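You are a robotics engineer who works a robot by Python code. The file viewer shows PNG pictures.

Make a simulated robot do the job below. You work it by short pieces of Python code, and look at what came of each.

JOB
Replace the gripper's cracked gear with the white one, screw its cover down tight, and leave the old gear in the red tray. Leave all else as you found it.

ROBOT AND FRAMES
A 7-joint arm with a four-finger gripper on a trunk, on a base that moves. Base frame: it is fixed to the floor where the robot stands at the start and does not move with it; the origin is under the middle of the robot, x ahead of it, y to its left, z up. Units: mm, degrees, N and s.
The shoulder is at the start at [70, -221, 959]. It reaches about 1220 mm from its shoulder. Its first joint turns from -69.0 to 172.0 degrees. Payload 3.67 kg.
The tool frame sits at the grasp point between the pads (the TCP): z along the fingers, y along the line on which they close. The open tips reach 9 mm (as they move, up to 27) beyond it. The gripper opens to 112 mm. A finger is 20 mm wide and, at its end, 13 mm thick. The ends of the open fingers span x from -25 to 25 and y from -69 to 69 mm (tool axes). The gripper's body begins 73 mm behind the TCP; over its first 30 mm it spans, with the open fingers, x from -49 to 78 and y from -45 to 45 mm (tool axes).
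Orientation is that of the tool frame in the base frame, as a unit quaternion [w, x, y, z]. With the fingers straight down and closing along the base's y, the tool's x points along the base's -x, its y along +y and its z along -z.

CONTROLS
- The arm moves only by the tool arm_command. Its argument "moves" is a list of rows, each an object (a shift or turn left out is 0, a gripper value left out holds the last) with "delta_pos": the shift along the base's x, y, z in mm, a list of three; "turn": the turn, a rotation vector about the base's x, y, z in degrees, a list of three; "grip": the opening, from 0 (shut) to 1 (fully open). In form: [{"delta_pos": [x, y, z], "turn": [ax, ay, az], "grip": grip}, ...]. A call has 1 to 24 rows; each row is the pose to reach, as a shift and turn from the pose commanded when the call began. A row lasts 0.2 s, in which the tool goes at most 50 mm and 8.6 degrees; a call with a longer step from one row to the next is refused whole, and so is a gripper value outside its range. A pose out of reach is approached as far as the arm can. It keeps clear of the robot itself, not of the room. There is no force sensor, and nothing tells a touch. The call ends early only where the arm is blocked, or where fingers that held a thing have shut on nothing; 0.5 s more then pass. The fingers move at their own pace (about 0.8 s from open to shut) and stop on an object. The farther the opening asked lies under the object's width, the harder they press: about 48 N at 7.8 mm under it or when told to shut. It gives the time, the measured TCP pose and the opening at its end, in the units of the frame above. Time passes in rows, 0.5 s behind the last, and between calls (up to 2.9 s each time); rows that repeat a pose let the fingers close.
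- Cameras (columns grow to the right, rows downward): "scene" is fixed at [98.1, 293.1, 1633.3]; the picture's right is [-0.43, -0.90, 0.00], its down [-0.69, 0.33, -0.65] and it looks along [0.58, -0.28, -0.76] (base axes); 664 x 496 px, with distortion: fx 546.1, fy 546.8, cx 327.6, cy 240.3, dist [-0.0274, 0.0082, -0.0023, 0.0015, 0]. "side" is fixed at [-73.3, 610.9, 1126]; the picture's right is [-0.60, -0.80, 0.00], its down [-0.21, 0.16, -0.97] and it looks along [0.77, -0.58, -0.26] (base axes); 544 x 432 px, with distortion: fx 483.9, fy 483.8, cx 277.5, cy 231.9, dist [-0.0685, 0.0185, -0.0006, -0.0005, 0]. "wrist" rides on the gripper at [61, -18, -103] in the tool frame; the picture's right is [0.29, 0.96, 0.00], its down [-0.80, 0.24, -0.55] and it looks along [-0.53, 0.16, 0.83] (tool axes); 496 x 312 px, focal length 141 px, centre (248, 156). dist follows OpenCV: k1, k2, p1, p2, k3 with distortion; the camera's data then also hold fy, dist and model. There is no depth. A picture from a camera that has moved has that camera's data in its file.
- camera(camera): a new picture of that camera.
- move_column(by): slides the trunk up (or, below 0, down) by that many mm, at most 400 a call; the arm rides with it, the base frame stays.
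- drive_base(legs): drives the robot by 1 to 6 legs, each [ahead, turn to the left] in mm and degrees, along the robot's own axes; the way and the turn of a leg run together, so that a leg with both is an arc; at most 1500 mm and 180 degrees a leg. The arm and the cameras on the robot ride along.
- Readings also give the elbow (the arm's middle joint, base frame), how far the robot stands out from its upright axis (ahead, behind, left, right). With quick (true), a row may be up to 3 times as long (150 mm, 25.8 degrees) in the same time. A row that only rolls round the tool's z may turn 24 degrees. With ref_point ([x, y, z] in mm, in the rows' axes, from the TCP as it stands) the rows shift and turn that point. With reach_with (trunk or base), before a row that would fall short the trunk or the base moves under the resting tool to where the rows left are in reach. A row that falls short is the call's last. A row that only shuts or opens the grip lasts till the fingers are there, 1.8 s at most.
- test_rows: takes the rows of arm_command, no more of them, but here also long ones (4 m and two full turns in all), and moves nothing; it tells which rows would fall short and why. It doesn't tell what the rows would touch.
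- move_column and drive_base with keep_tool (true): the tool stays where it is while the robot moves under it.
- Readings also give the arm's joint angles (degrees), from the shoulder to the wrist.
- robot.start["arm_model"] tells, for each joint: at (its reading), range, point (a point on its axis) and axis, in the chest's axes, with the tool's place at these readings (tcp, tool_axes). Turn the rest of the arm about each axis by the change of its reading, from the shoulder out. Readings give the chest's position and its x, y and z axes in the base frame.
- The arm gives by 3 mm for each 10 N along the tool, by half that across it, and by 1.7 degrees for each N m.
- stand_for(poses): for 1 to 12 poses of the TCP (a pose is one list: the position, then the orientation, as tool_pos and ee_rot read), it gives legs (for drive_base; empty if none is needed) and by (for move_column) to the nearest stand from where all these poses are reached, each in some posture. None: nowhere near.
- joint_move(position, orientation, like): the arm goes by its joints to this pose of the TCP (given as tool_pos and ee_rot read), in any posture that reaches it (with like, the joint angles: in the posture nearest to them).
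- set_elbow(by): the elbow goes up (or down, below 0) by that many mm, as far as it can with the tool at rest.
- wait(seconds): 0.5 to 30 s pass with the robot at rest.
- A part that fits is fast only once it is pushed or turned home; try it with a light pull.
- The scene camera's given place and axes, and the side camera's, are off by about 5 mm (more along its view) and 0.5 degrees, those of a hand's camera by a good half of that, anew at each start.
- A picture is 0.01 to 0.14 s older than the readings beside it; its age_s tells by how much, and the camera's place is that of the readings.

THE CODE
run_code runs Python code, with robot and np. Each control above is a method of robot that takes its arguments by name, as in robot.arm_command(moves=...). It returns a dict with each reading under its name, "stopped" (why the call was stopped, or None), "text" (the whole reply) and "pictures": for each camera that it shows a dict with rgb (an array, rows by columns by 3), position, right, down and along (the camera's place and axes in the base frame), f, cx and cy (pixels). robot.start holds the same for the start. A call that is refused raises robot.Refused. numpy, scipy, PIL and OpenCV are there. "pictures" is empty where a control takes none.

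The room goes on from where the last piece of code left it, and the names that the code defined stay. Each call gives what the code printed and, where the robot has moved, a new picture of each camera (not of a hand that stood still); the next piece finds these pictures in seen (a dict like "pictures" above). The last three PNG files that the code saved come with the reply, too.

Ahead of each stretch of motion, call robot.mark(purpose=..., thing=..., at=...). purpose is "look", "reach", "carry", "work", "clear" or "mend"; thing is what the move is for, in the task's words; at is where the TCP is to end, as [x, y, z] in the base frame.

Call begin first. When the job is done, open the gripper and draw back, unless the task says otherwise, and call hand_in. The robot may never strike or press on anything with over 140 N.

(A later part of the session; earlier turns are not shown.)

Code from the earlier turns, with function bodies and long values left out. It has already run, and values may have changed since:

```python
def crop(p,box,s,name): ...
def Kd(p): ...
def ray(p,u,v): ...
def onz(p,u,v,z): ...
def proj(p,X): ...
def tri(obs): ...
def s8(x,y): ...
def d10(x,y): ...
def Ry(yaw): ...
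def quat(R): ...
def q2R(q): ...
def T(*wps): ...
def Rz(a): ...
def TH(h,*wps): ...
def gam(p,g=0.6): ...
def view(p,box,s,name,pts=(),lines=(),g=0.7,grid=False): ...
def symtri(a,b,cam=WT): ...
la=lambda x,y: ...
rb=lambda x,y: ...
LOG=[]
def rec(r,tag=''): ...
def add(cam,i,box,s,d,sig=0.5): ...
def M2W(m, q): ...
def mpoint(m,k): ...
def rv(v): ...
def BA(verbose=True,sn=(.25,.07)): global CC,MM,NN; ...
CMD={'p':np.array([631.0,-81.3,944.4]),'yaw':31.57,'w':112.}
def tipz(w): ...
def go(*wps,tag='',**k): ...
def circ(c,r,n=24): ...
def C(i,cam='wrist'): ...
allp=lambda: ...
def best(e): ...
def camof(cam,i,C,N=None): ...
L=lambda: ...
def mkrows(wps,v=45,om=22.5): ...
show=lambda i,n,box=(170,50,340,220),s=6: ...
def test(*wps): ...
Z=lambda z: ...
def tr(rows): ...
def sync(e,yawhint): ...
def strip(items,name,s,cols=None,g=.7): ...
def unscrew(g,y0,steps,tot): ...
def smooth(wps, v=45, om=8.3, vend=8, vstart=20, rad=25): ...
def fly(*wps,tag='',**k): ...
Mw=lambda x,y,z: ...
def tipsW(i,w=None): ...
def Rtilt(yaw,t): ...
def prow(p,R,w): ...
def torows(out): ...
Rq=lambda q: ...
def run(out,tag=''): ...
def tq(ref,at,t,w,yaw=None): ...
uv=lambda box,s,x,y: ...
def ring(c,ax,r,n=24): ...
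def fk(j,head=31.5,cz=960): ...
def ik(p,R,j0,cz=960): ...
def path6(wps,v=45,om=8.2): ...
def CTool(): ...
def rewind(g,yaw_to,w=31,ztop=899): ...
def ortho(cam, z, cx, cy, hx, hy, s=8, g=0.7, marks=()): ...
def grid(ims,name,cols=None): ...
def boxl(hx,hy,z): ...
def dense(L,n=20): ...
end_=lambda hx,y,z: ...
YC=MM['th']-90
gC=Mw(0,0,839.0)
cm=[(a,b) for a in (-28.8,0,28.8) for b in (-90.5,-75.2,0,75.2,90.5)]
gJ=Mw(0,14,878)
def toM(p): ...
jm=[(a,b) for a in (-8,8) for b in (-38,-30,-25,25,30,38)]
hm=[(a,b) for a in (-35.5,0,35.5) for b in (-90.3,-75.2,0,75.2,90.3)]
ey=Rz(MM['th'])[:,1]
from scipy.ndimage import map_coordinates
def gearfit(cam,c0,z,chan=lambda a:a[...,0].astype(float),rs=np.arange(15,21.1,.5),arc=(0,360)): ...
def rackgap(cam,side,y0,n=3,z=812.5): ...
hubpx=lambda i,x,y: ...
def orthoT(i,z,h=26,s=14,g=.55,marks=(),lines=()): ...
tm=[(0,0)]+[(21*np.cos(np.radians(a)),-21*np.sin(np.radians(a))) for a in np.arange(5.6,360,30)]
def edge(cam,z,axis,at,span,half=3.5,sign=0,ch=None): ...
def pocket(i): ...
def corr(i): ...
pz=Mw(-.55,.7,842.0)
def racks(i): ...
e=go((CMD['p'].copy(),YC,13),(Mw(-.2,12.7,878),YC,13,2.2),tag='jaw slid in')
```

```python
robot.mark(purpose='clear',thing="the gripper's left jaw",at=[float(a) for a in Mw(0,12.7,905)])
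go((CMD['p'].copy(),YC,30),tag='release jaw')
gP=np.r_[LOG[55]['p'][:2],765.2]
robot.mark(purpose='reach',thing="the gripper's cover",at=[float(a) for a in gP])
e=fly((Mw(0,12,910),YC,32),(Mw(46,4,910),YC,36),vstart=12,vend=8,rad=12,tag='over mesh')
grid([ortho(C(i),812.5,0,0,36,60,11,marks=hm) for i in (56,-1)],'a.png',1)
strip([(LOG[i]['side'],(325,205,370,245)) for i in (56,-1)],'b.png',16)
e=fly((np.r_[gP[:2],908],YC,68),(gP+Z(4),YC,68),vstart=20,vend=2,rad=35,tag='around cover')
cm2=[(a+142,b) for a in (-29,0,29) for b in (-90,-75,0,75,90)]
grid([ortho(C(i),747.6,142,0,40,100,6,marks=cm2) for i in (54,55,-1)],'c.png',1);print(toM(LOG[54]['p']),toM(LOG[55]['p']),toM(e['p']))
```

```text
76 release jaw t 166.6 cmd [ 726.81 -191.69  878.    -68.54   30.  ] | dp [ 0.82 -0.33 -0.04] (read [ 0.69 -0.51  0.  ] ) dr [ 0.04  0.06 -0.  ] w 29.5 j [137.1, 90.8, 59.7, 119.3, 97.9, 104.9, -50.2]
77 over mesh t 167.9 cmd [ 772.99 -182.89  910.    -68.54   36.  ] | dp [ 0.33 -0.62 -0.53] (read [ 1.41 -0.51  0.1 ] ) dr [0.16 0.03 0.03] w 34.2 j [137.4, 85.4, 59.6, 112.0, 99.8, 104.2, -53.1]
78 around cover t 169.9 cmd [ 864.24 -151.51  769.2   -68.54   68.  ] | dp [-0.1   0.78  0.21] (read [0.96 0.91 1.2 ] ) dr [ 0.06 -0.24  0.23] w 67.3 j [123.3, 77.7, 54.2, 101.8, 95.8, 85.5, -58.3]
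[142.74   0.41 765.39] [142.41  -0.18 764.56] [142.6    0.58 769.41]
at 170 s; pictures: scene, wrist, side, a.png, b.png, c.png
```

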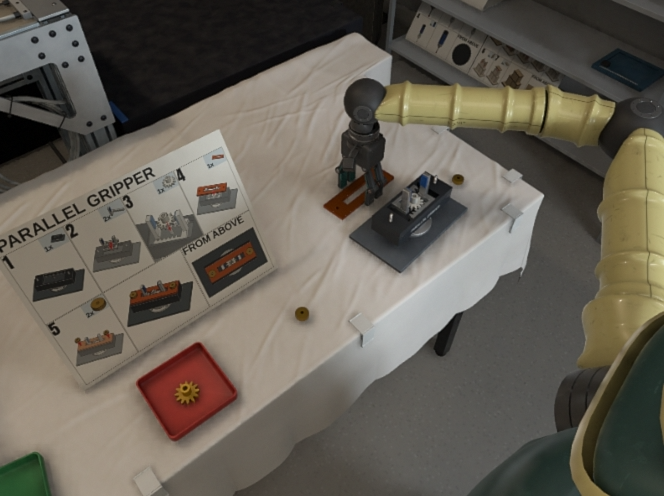

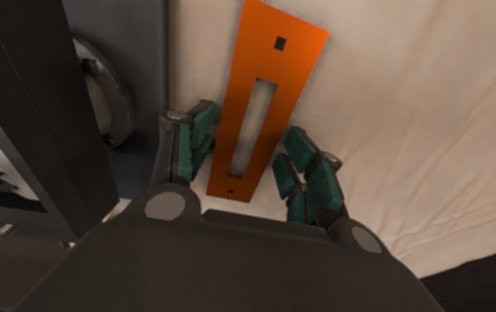

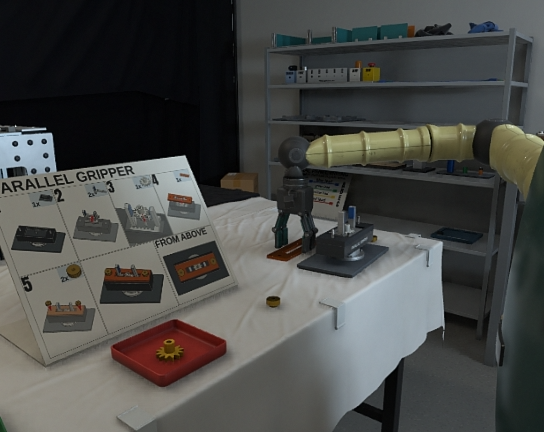

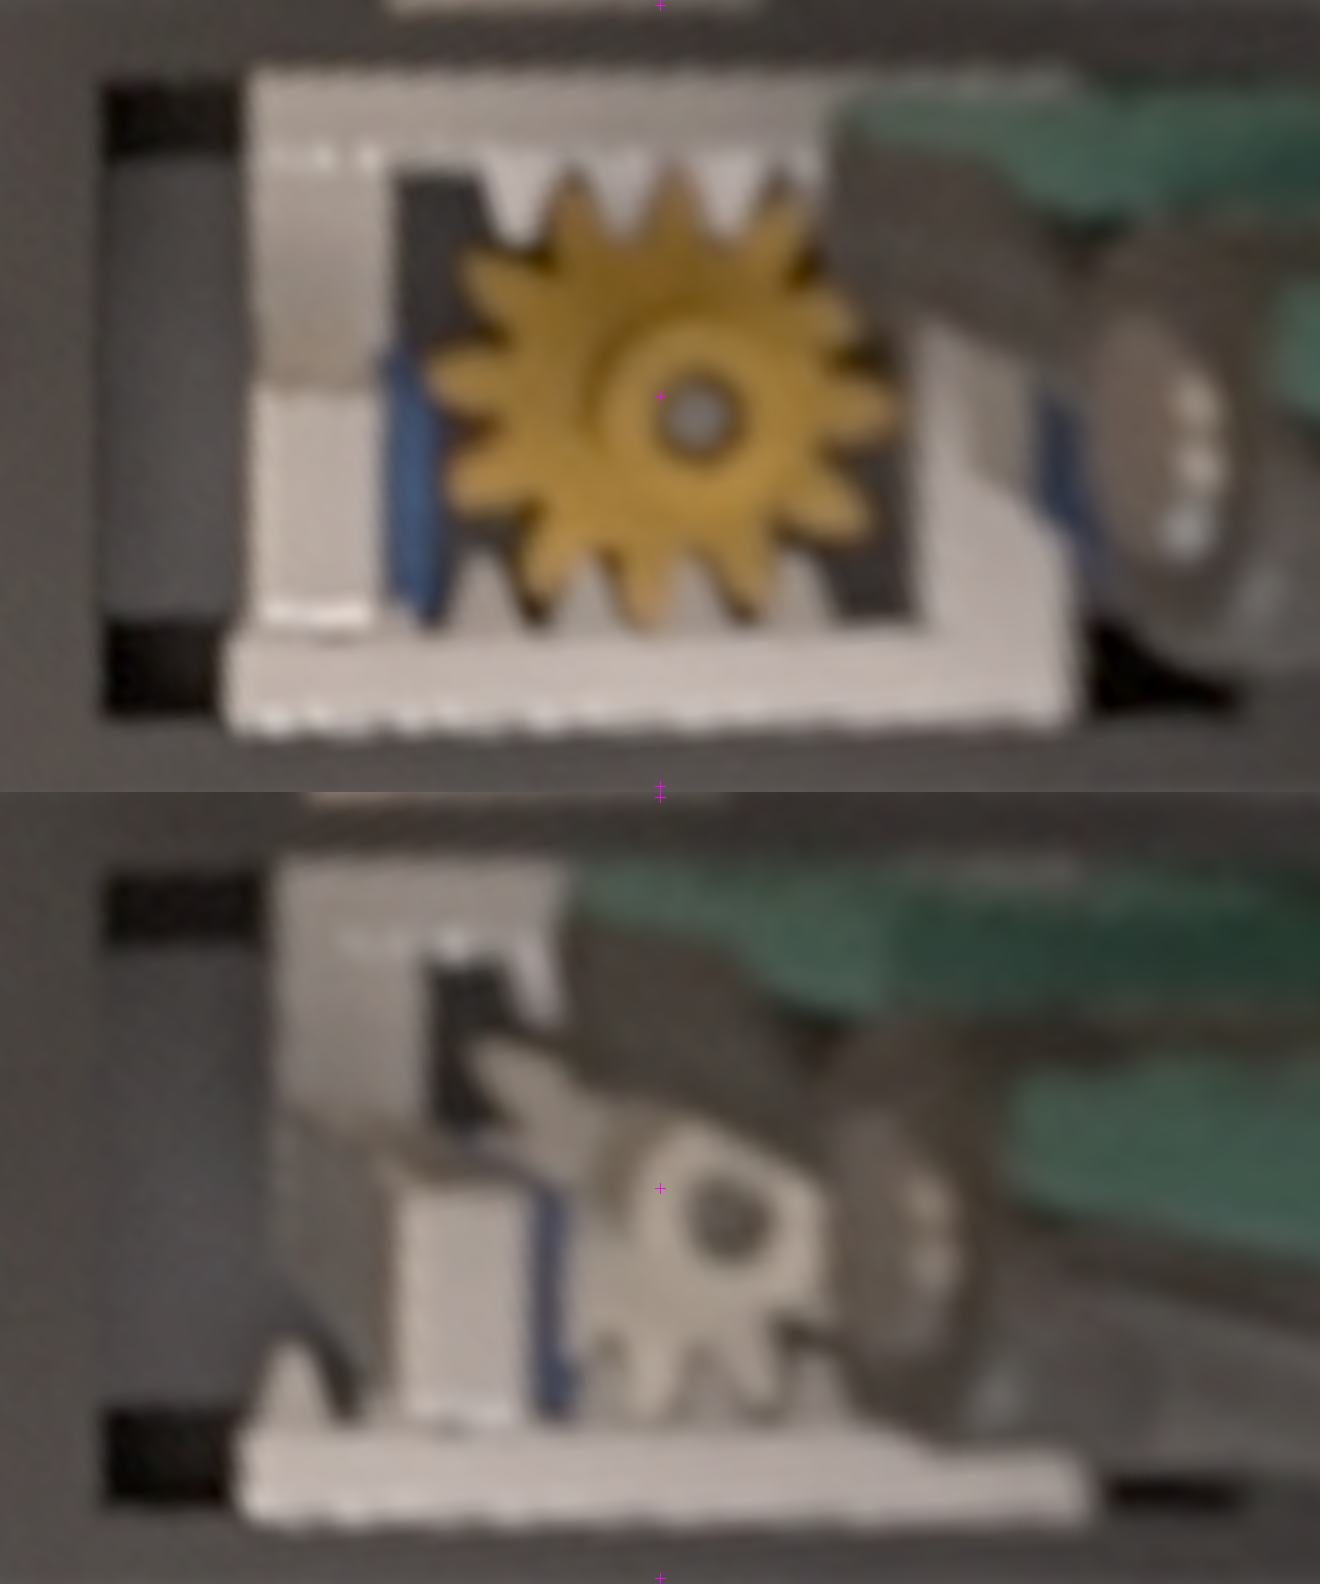

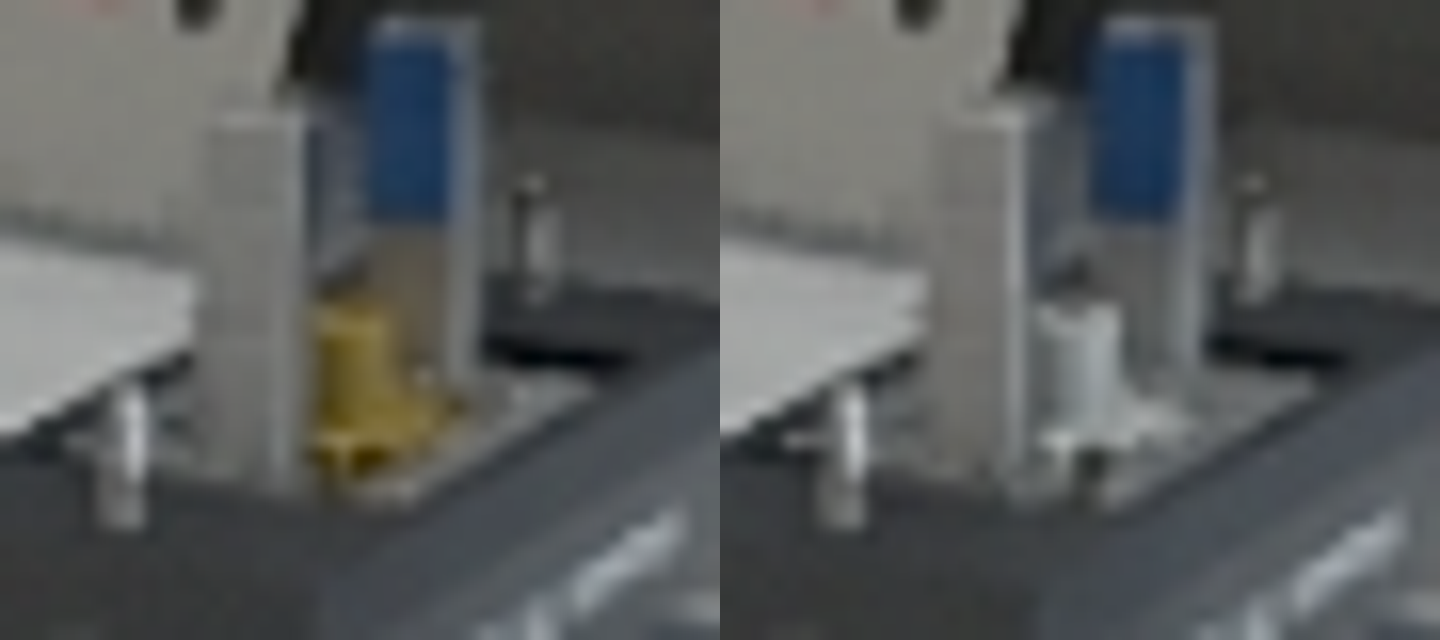

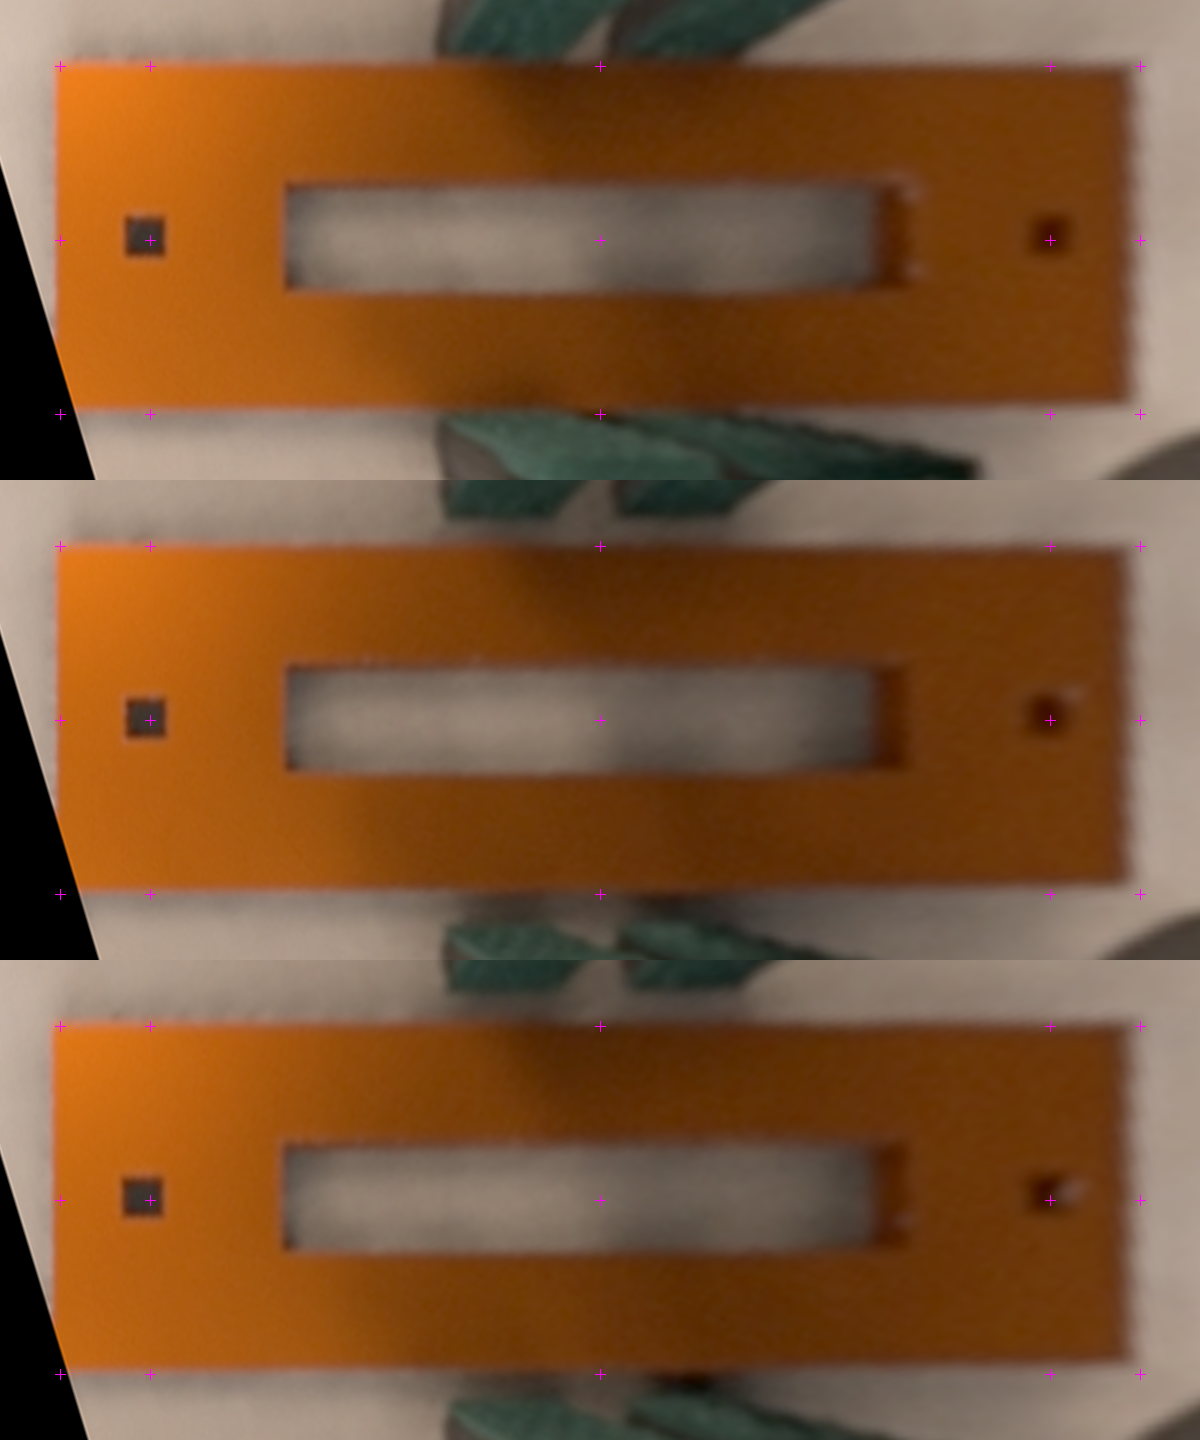

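```python
e=go((gP+Z(.6),YC,66),(gP+Z(.6),YC,54),tag='grip cover');iC=len(LOG)-1
assert e['w']>57
robot.mark(purpose='carry',thing="the gripper's cover",at=[float(a) for a in gC])
e=fly((np.r_[gP[:2],918],YC,54),(Mw(0,0,922),YC,54),(Mw(-.2,0,899),YC,54),v=36,vstart=8,vend=2,rad=30,tag='cover above jaws')
def coverfit(i,z):
    c=C(i);ch=np.array([1,0,-1.])
    hy=[edge(c,z,1,75+s*3.3,(-1.5,1.5),half=2.5,sign=s,ch=ch) for s in (1,-1)];y0=np.mean(hy)
    hx=[edge(c,z,0,s*3.3,(y0-1.5,y0+1.5),half=2.5,sign=s,ch=ch) for s in (1,-1)]
    a=[edge(c,z,0,s*29,(55,85),sign=-s,ch=ch) for s in (1,-1)];b=[edge(c,z,0,s*29,(-85,-70),sign=-s,ch=ch) for s in (1,-1)]
    p=toM(LOG[i]['p']);print(i,'hole',np.array([np.mean(hx),y0]),'mid L,R',np.mean(a).round(2),np.mean(b).round(2),'wid',round(a[0]-a[1],1),round(b[0]-b[1],1),'tcp',p,'hole-tcp',np.array([np.mean(hx),y0])-p[:2])
for i in (51,52,53,54,iC,len(LOG)-1): coverfit(i,LOG[i]['p'][2]-18.4)
grid([ortho(C(i),866.5,0,0,14,50,14,marks=jm) for i in (53,-1)]+[ortho(C(i),LOG[i]['p'][2]-26.4,0,0,14,50,14,marks=jm) for i in (53,-1)],'a.png',1)
strip([(LOG[i]['side'],(305,185,385,265)) for i in (53,-1)],'b.png',9)
```

```text
79 grip cover t 170.6 cmd [ 864.24 -151.51  765.8   -68.54   54.  ] | dp [-0.46 -0.14 -0.19] (read [-0.34 -0.19 -0.1 ] ) dr [ 0.03 -0.22  0.25] w 58.1 j [123.2, 77.8, 54.1, 101.9, 95.7, 85.2, -58.3]
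80 cover above jaws t 173.2 cmd [ 731.45 -203.51  899.    -68.54   54.  ] | dp [ 0.29  0.32 -1.43] (read [ 0.45  0.21 -1.  ] ) dr [-0.03 -0.17  0.26] w 58.1 j [139.6, 91.0, 59.8, 118.0, 98.6, 107.3, -51.5]
51 hole [ 0.7 75.6] mid L,R 1.05 0.9 wid 59.1 57.8 tcp [  1.05  -0.6  839.9 ] hole-tcp [-0.35 76.2 ]
52 hole [-0.4  76.15] mid L,R -0.4 -0.45 wid 58.8 54.3 tcp [ -0.31   0.64 851.22] hole-tcp [-0.09 75.51]
53 hole [ 0.25 74.75] mid L,R 0.3 0.55 wid 58.2 54.5 tcp [  0.57  -0.64 898.24] hole-tcp [-0.32 75.39]
54 hole [-2.5 72.5] mid L,R -0.4 -0.65 wid 64.2 52.9 tcp [142.74   0.41 765.39] hole-tcp [-145.24   72.09]
79 hole [-2.5 72.5] mid L,R -3.1 0.35 wid 58.8 52.1 tcp [141.93  -0.14 765.61] hole-tcp [-144.43   72.64]
80 hole [-0.5 75.4] mid L,R -0.5 0.6 wid 57.8 54.2 tcp [  0.19   0.19 897.57] hole-tcp [-0.69 75.21]
at 173 s; pictures: scene, wrist, side, a.png, b.png
```

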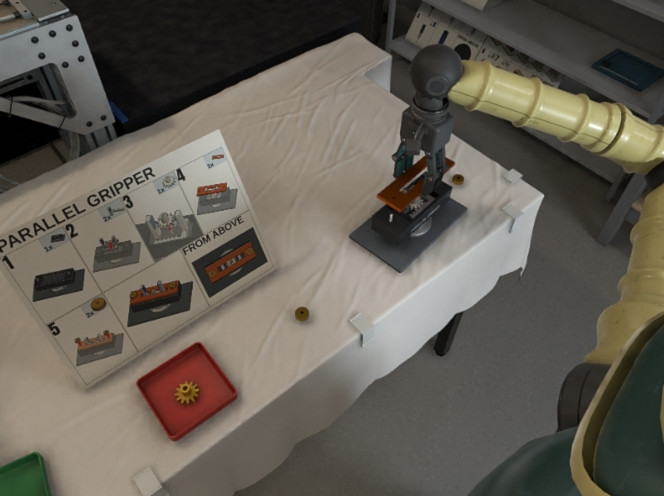

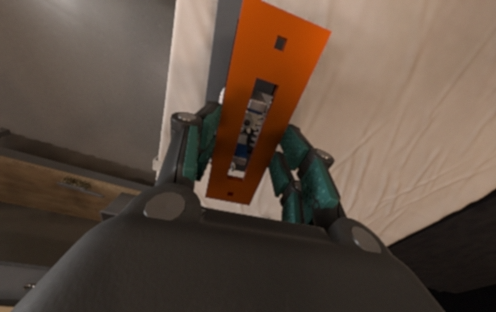

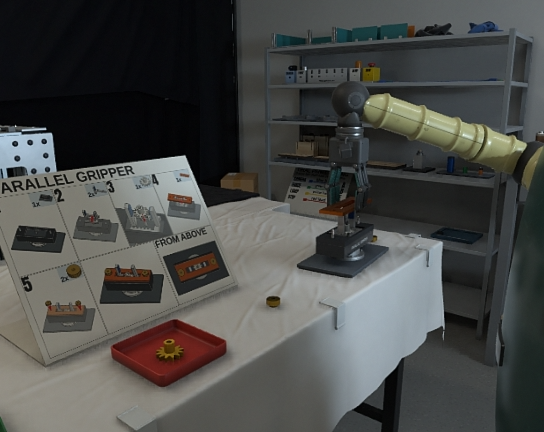

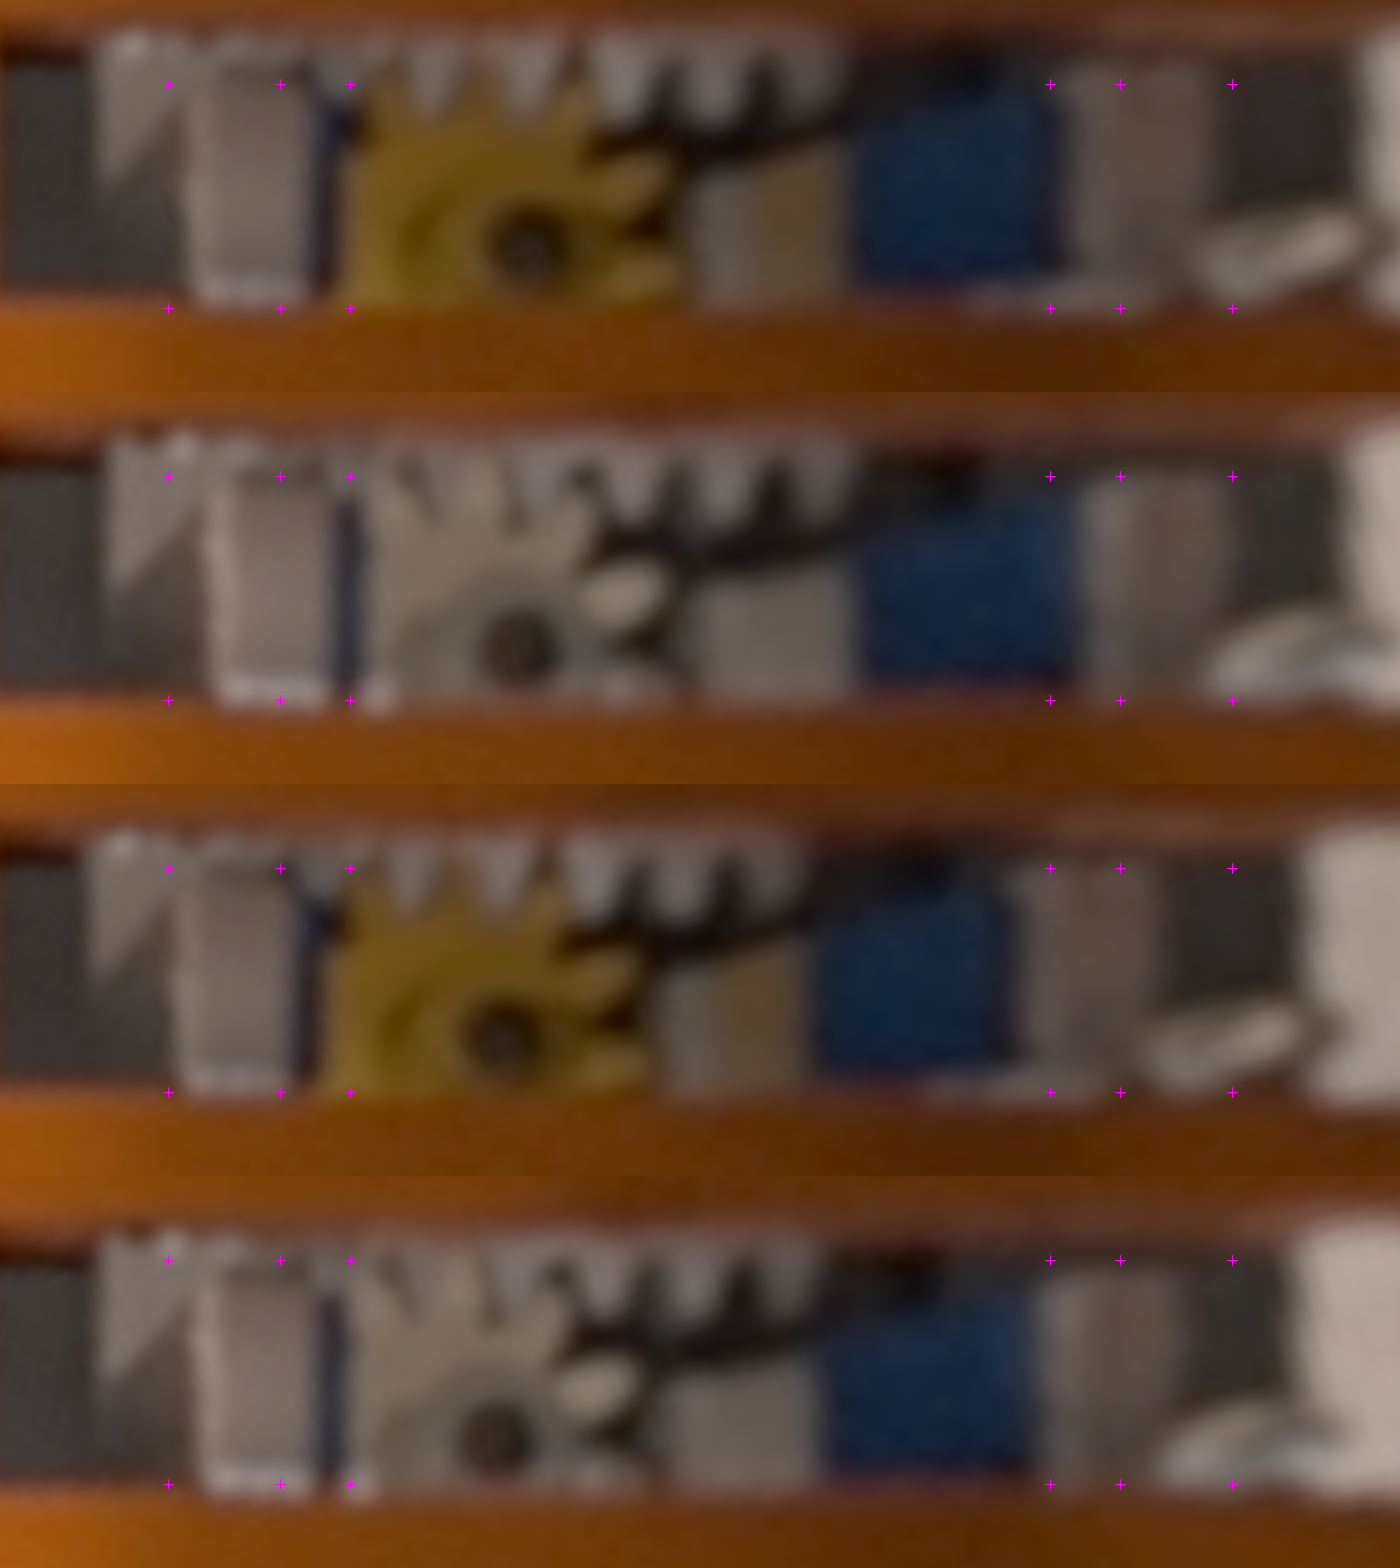

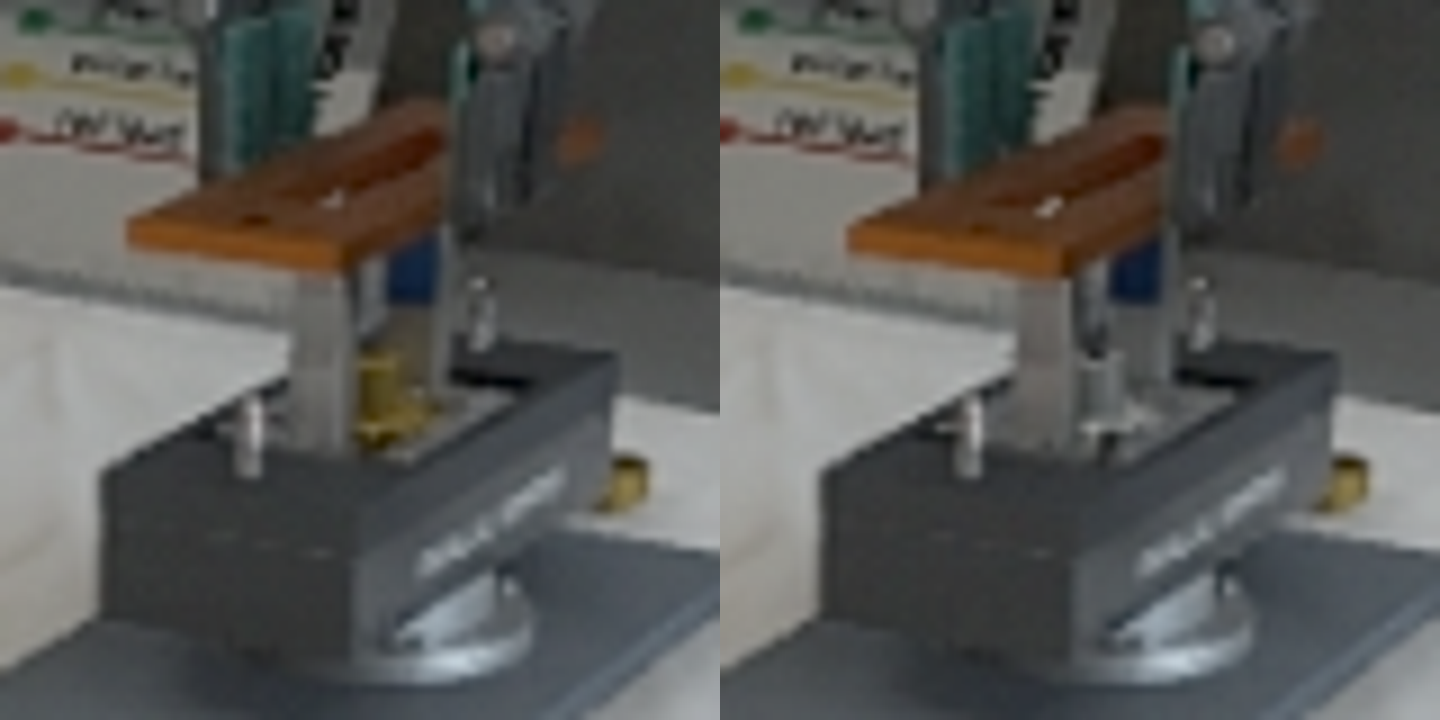

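```python
YC2=YC-.33
e=go((Mw(-.15,0,888),YC2,54,3),tag='cover on jaws')
assert e['dp'][2]<1.2
e=go((Mw(-.15,0,869),YC2,54,7),(Mw(-.15,0,865),YC2,54),tag='cover above studs')
coverfit(len(LOG)-1,e['p'][2]-18.4)
sm=[(0,75)]
grid([ortho(C(-1),z,0,75,9,9,25,marks=sm) for z in (e['p'][2]-18.4,e['p'][2]-26.4,835.3)]+[ortho(C(i),835.3,0,75,9,9,25,marks=sm) for i in (52,72,74)],'a.png',3)
strip([(LOG[-1]['side'],(305,185,385,265))],'b.png',10)
```

```text
81 cover on jaws t 174.2 cmd [ 731.5  -203.49  888.    -68.87   54.  ] | dp [ 0.91 -0.25 -1.5 ] (read [ 1.   -0.51 -1.3 ] ) dr [ 0.07 -0.08  0.03] w 58.1 j [139.1, 91.4, 59.2, 118.4, 97.9, 106.4, -51.1]
82 cover above studs t 175.4 cmd [ 731.5  -203.49  865.    -68.87   54.  ] | dp [ 0.74  0.16 -0.67] (read [1.3  0.19 0.1 ] ) dr [ 0.1  -0.08 -0.02] w 58.1 j [138.1, 92.2, 57.9, 119.0, 96.4, 104.6, -51.4]
82 hole [ 0.85 75.25] mid L,R 0.8 0.25 wid 58.2 54.1 tcp [  0.6   -0.12 864.33] hole-tcp [ 0.25 75.37]
at 175 s; pictures: scene, wrist, side, a.png, b.png
```

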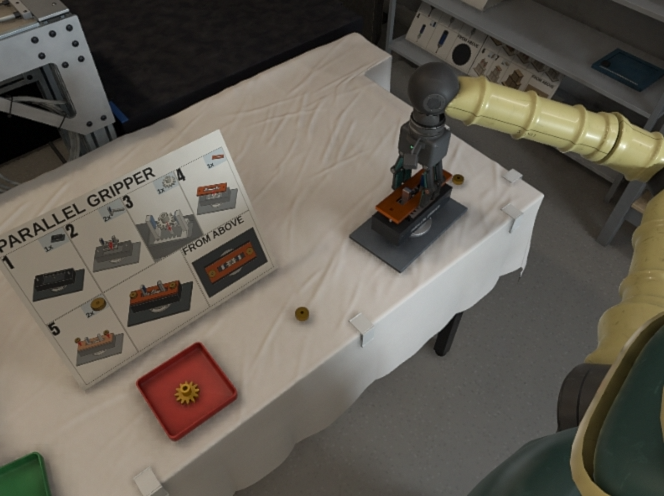

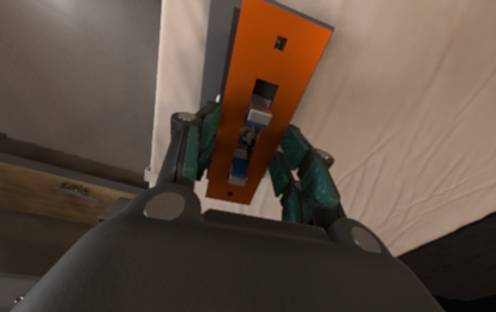

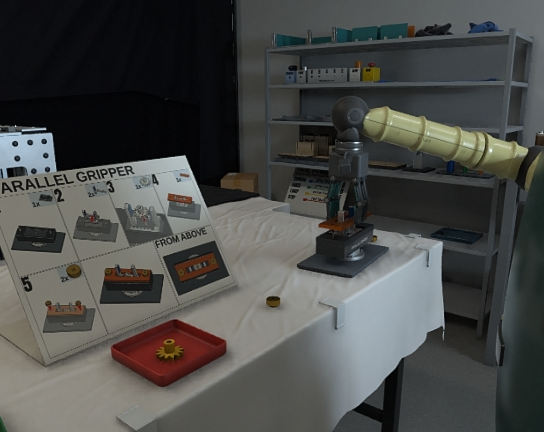

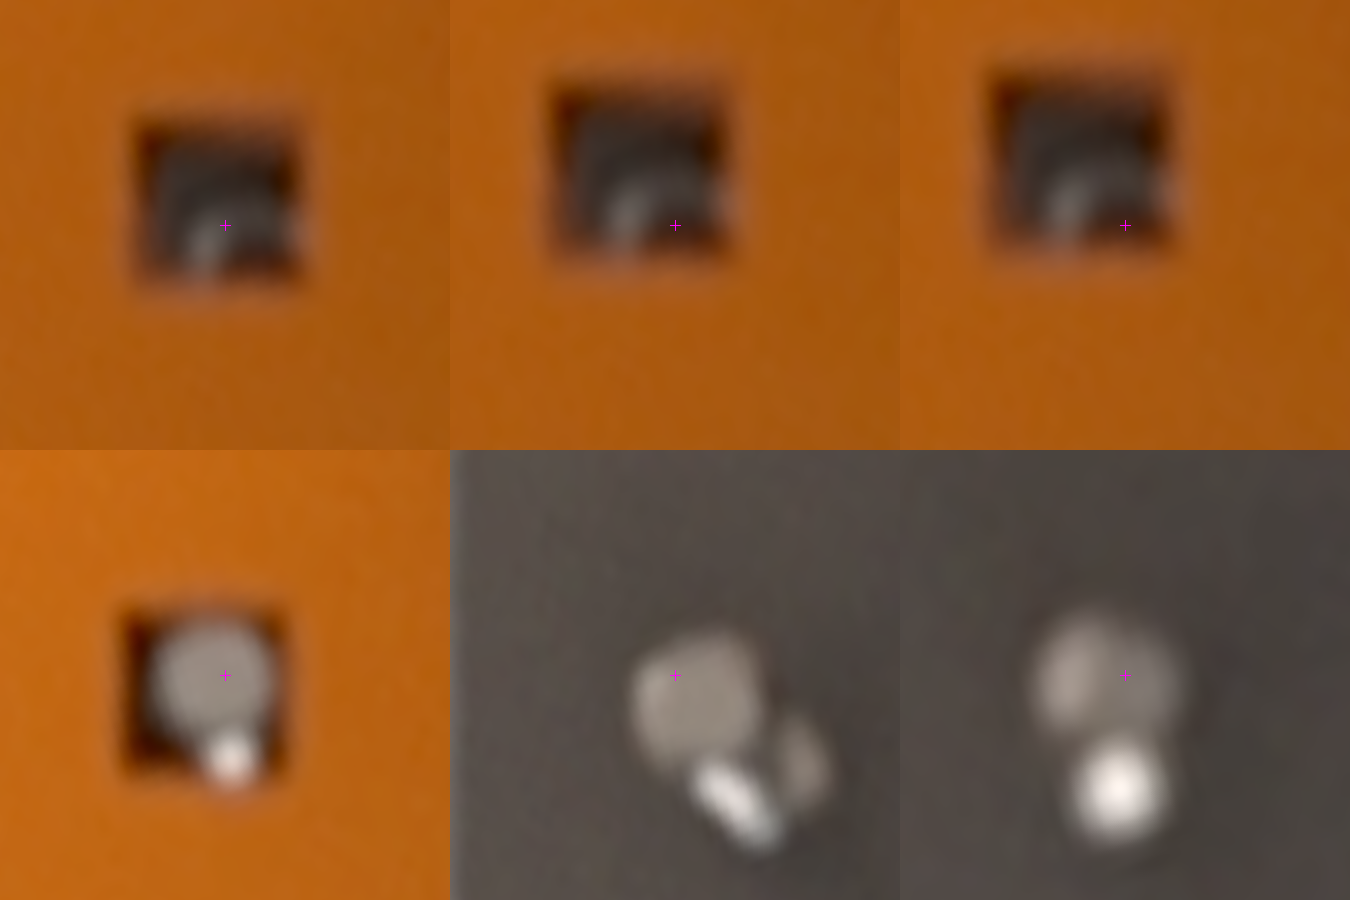

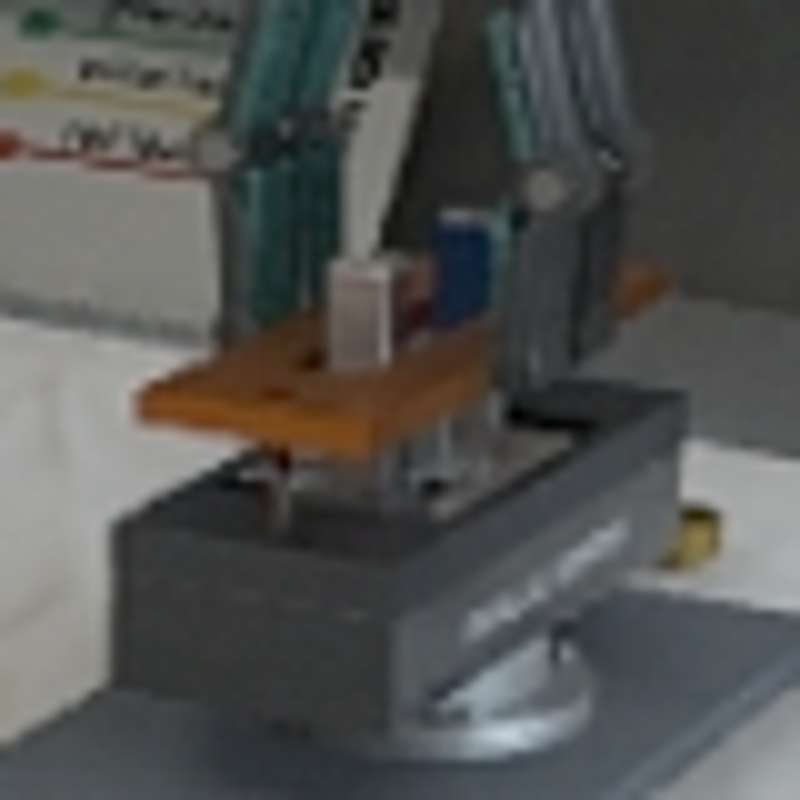

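```python
YC2=YC-.2
e=go((Mw(-.7,.15,864),YC2,54),(Mw(-.7,.15,856),YC2,54,2.7),tag='cover on studs')
assert e['dp'][2]<1.2
e=go((Mw(-.7,.15,849),YC2,54,3.5),tag='cover over hub')
assert e['dp'][2]<1.2
e=go((Mw(-.7,.15,839.2),YC2,54,3.4),tag='cover seated')
coverfit(len(LOG)-1,821.3)
grid([ortho(C(i),821.2,0,0,40,100,7,marks=cm) for i in (51,-1)],'a.png',1)
strip([(LOG[i]['side'],(305,195,385,265)) for i in (51,-1)],'b.png',9)
```

```text
83 cover on studs t 176.5 cmd [ 730.93 -203.55  856.    -68.74   54.  ] | dp [-0.29 -0.49 -0.99] (read [ 0.47 -0.45 -1.2 ] ) dr [ 0.08 -0.11 -0.11] w 58.1 j [137.7, 92.7, 57.4, 119.5, 95.7, 103.9, -51.4]
84 cover over hub t 177.2 cmd [ 730.93 -203.55  849.    -68.74   54.  ] | dp [ 0.62 -0.61 -2.02] (read [ 0.77  0.15 -2.2 ] ) dr [ 0.01 -0.09 -0.15] w 58.1 j [137.3, 92.9, 57.0, 119.6, 95.2, 103.4, -51.5]
85 cover seated t 178.1 cmd [ 730.93 -203.55  839.2   -68.74   54.  ] | dp [0.54 0.43 1.36] (read [ 1.07 -0.05  1.  ] ) dr [ 0.08 -0.13 -0.07] w 58.1 j [136.9, 93.0, 56.5, 119.7, 94.7, 102.6, -51.6]
85 hole [ 0.5 76.2] mid L,R 0.3 -0.25 wid 59.0 58.1 tcp [ -0.04   0.35 840.56] hole-tcp [ 0.54 75.85]
at 178 s; pictures: scene, wrist, side, a.png, b.png
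```

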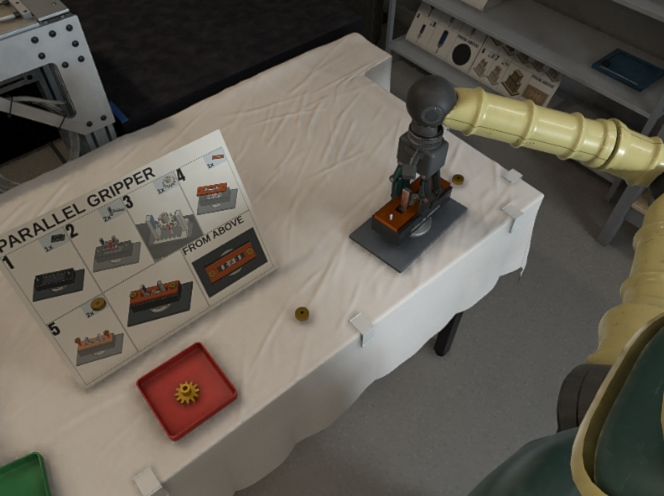

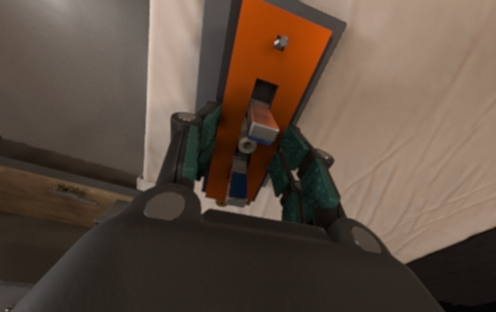

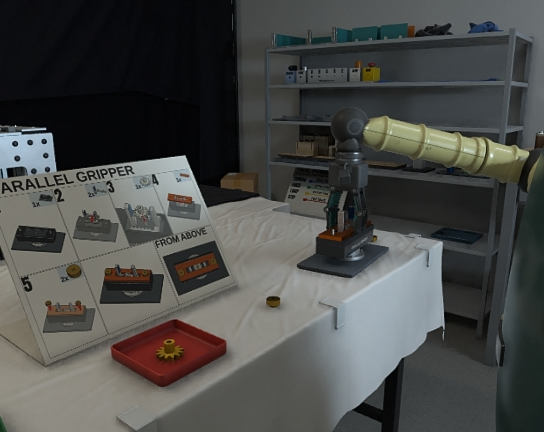

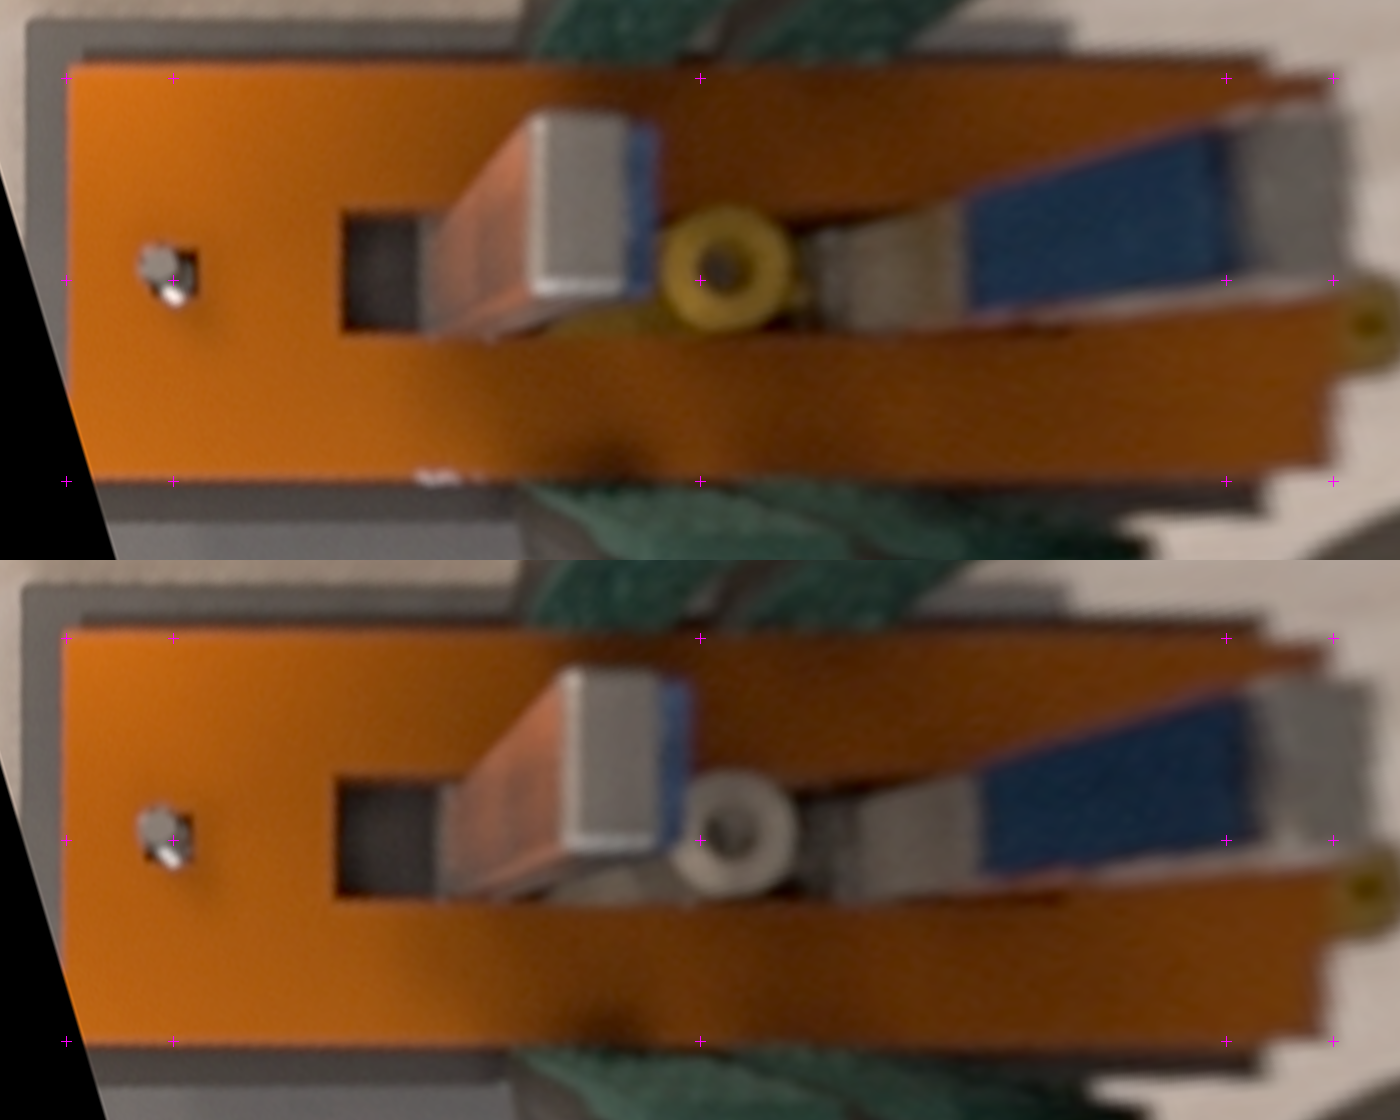

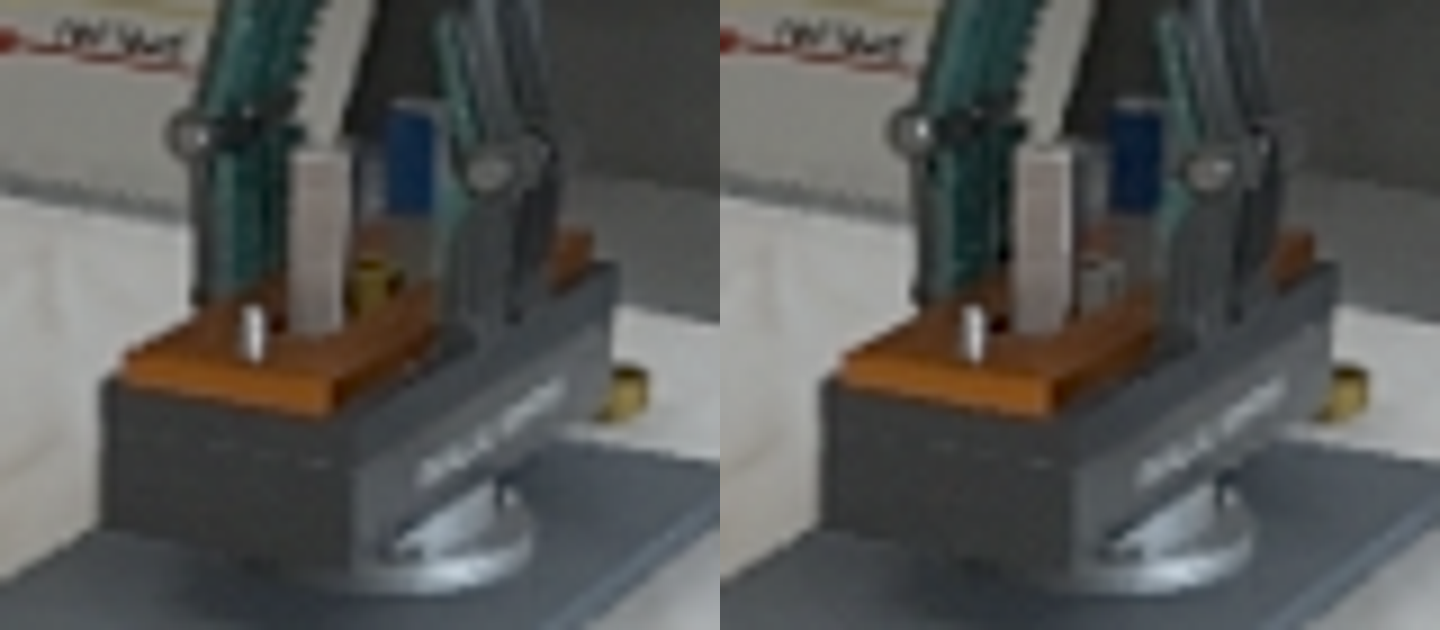

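```python
robot.mark(purpose='clear',thing="the gripper's cover",at=[float(a) for a in gC+Z(65)])
go((CMD['p']+Z(1.2),YC2,70),(CMD['p']+Z(1.2),YC2,70),tag='release cover')
pR=np.r_[796.8,-373.2,768.7]
robot.mark(purpose='reach',thing="the cover's right nut",at=[float(a) for a in pR])
e=fly((gC+Z(72),YC,70),(np.r_[pR[:2],900],-25,42),(pR+Z(14),-5,36),vstart=12,vend=3,rad=28,tag='above nut R')
def hole(i,z,r=6,c0=(0,0)):
    c=CTool();a=np.arange(-r,r,.1);X,Y=np.meshgrid(a+c0[0],a+c0[1],indexing='ij');q=proj(c,np.c_[X.ravel(),Y.ravel(),np.full(X.size,z)])
    from scipy.ndimage import gaussian_filter
    v=gaussian_filter(map_coordinates(LOG[i]['wrist']['rgb'][...,0].astype(float),[q[:,1],q[:,0]],order=3).reshape(X.shape),15)
    k=np.unravel_index(v.argmin(),v.shape);return np.array([X[k],Y[k]])
z=e['p'][2]-755.2;h=hole(-1,z);print(h)
grid([orthoT(-1,z,marks=[(0,0),h],h=20)],'a.png')
```

```text
86 release cover t 178.8 cmd [ 730.93 -203.55  840.4   -68.74   70.  ] | dp [ 0.98  0.37 -0.79] (read [ 1.47 -0.35  0.  ] ) dr [ 0.08 -0.12 -0.08] w 69.7 j [136.9, 93.1, 56.4, 119.7, 94.7, 102.5, -51.6]
87 above nut R t 182.4 cmd [ 796.8 -373.2  782.7   -5.    36. ] | dp [-0.65 -1.26 -0.85] (read [-0.8 -2.3 -0.8] ) dr [ 0.02  0.09 -0.14] w 37.7 j [133.8, 103.5, 59.8, 106.7, 84.3, 104.9, -138.2]
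[0.1 1.4]
at 182 s; pictures: scene, wrist, side, a.png
```

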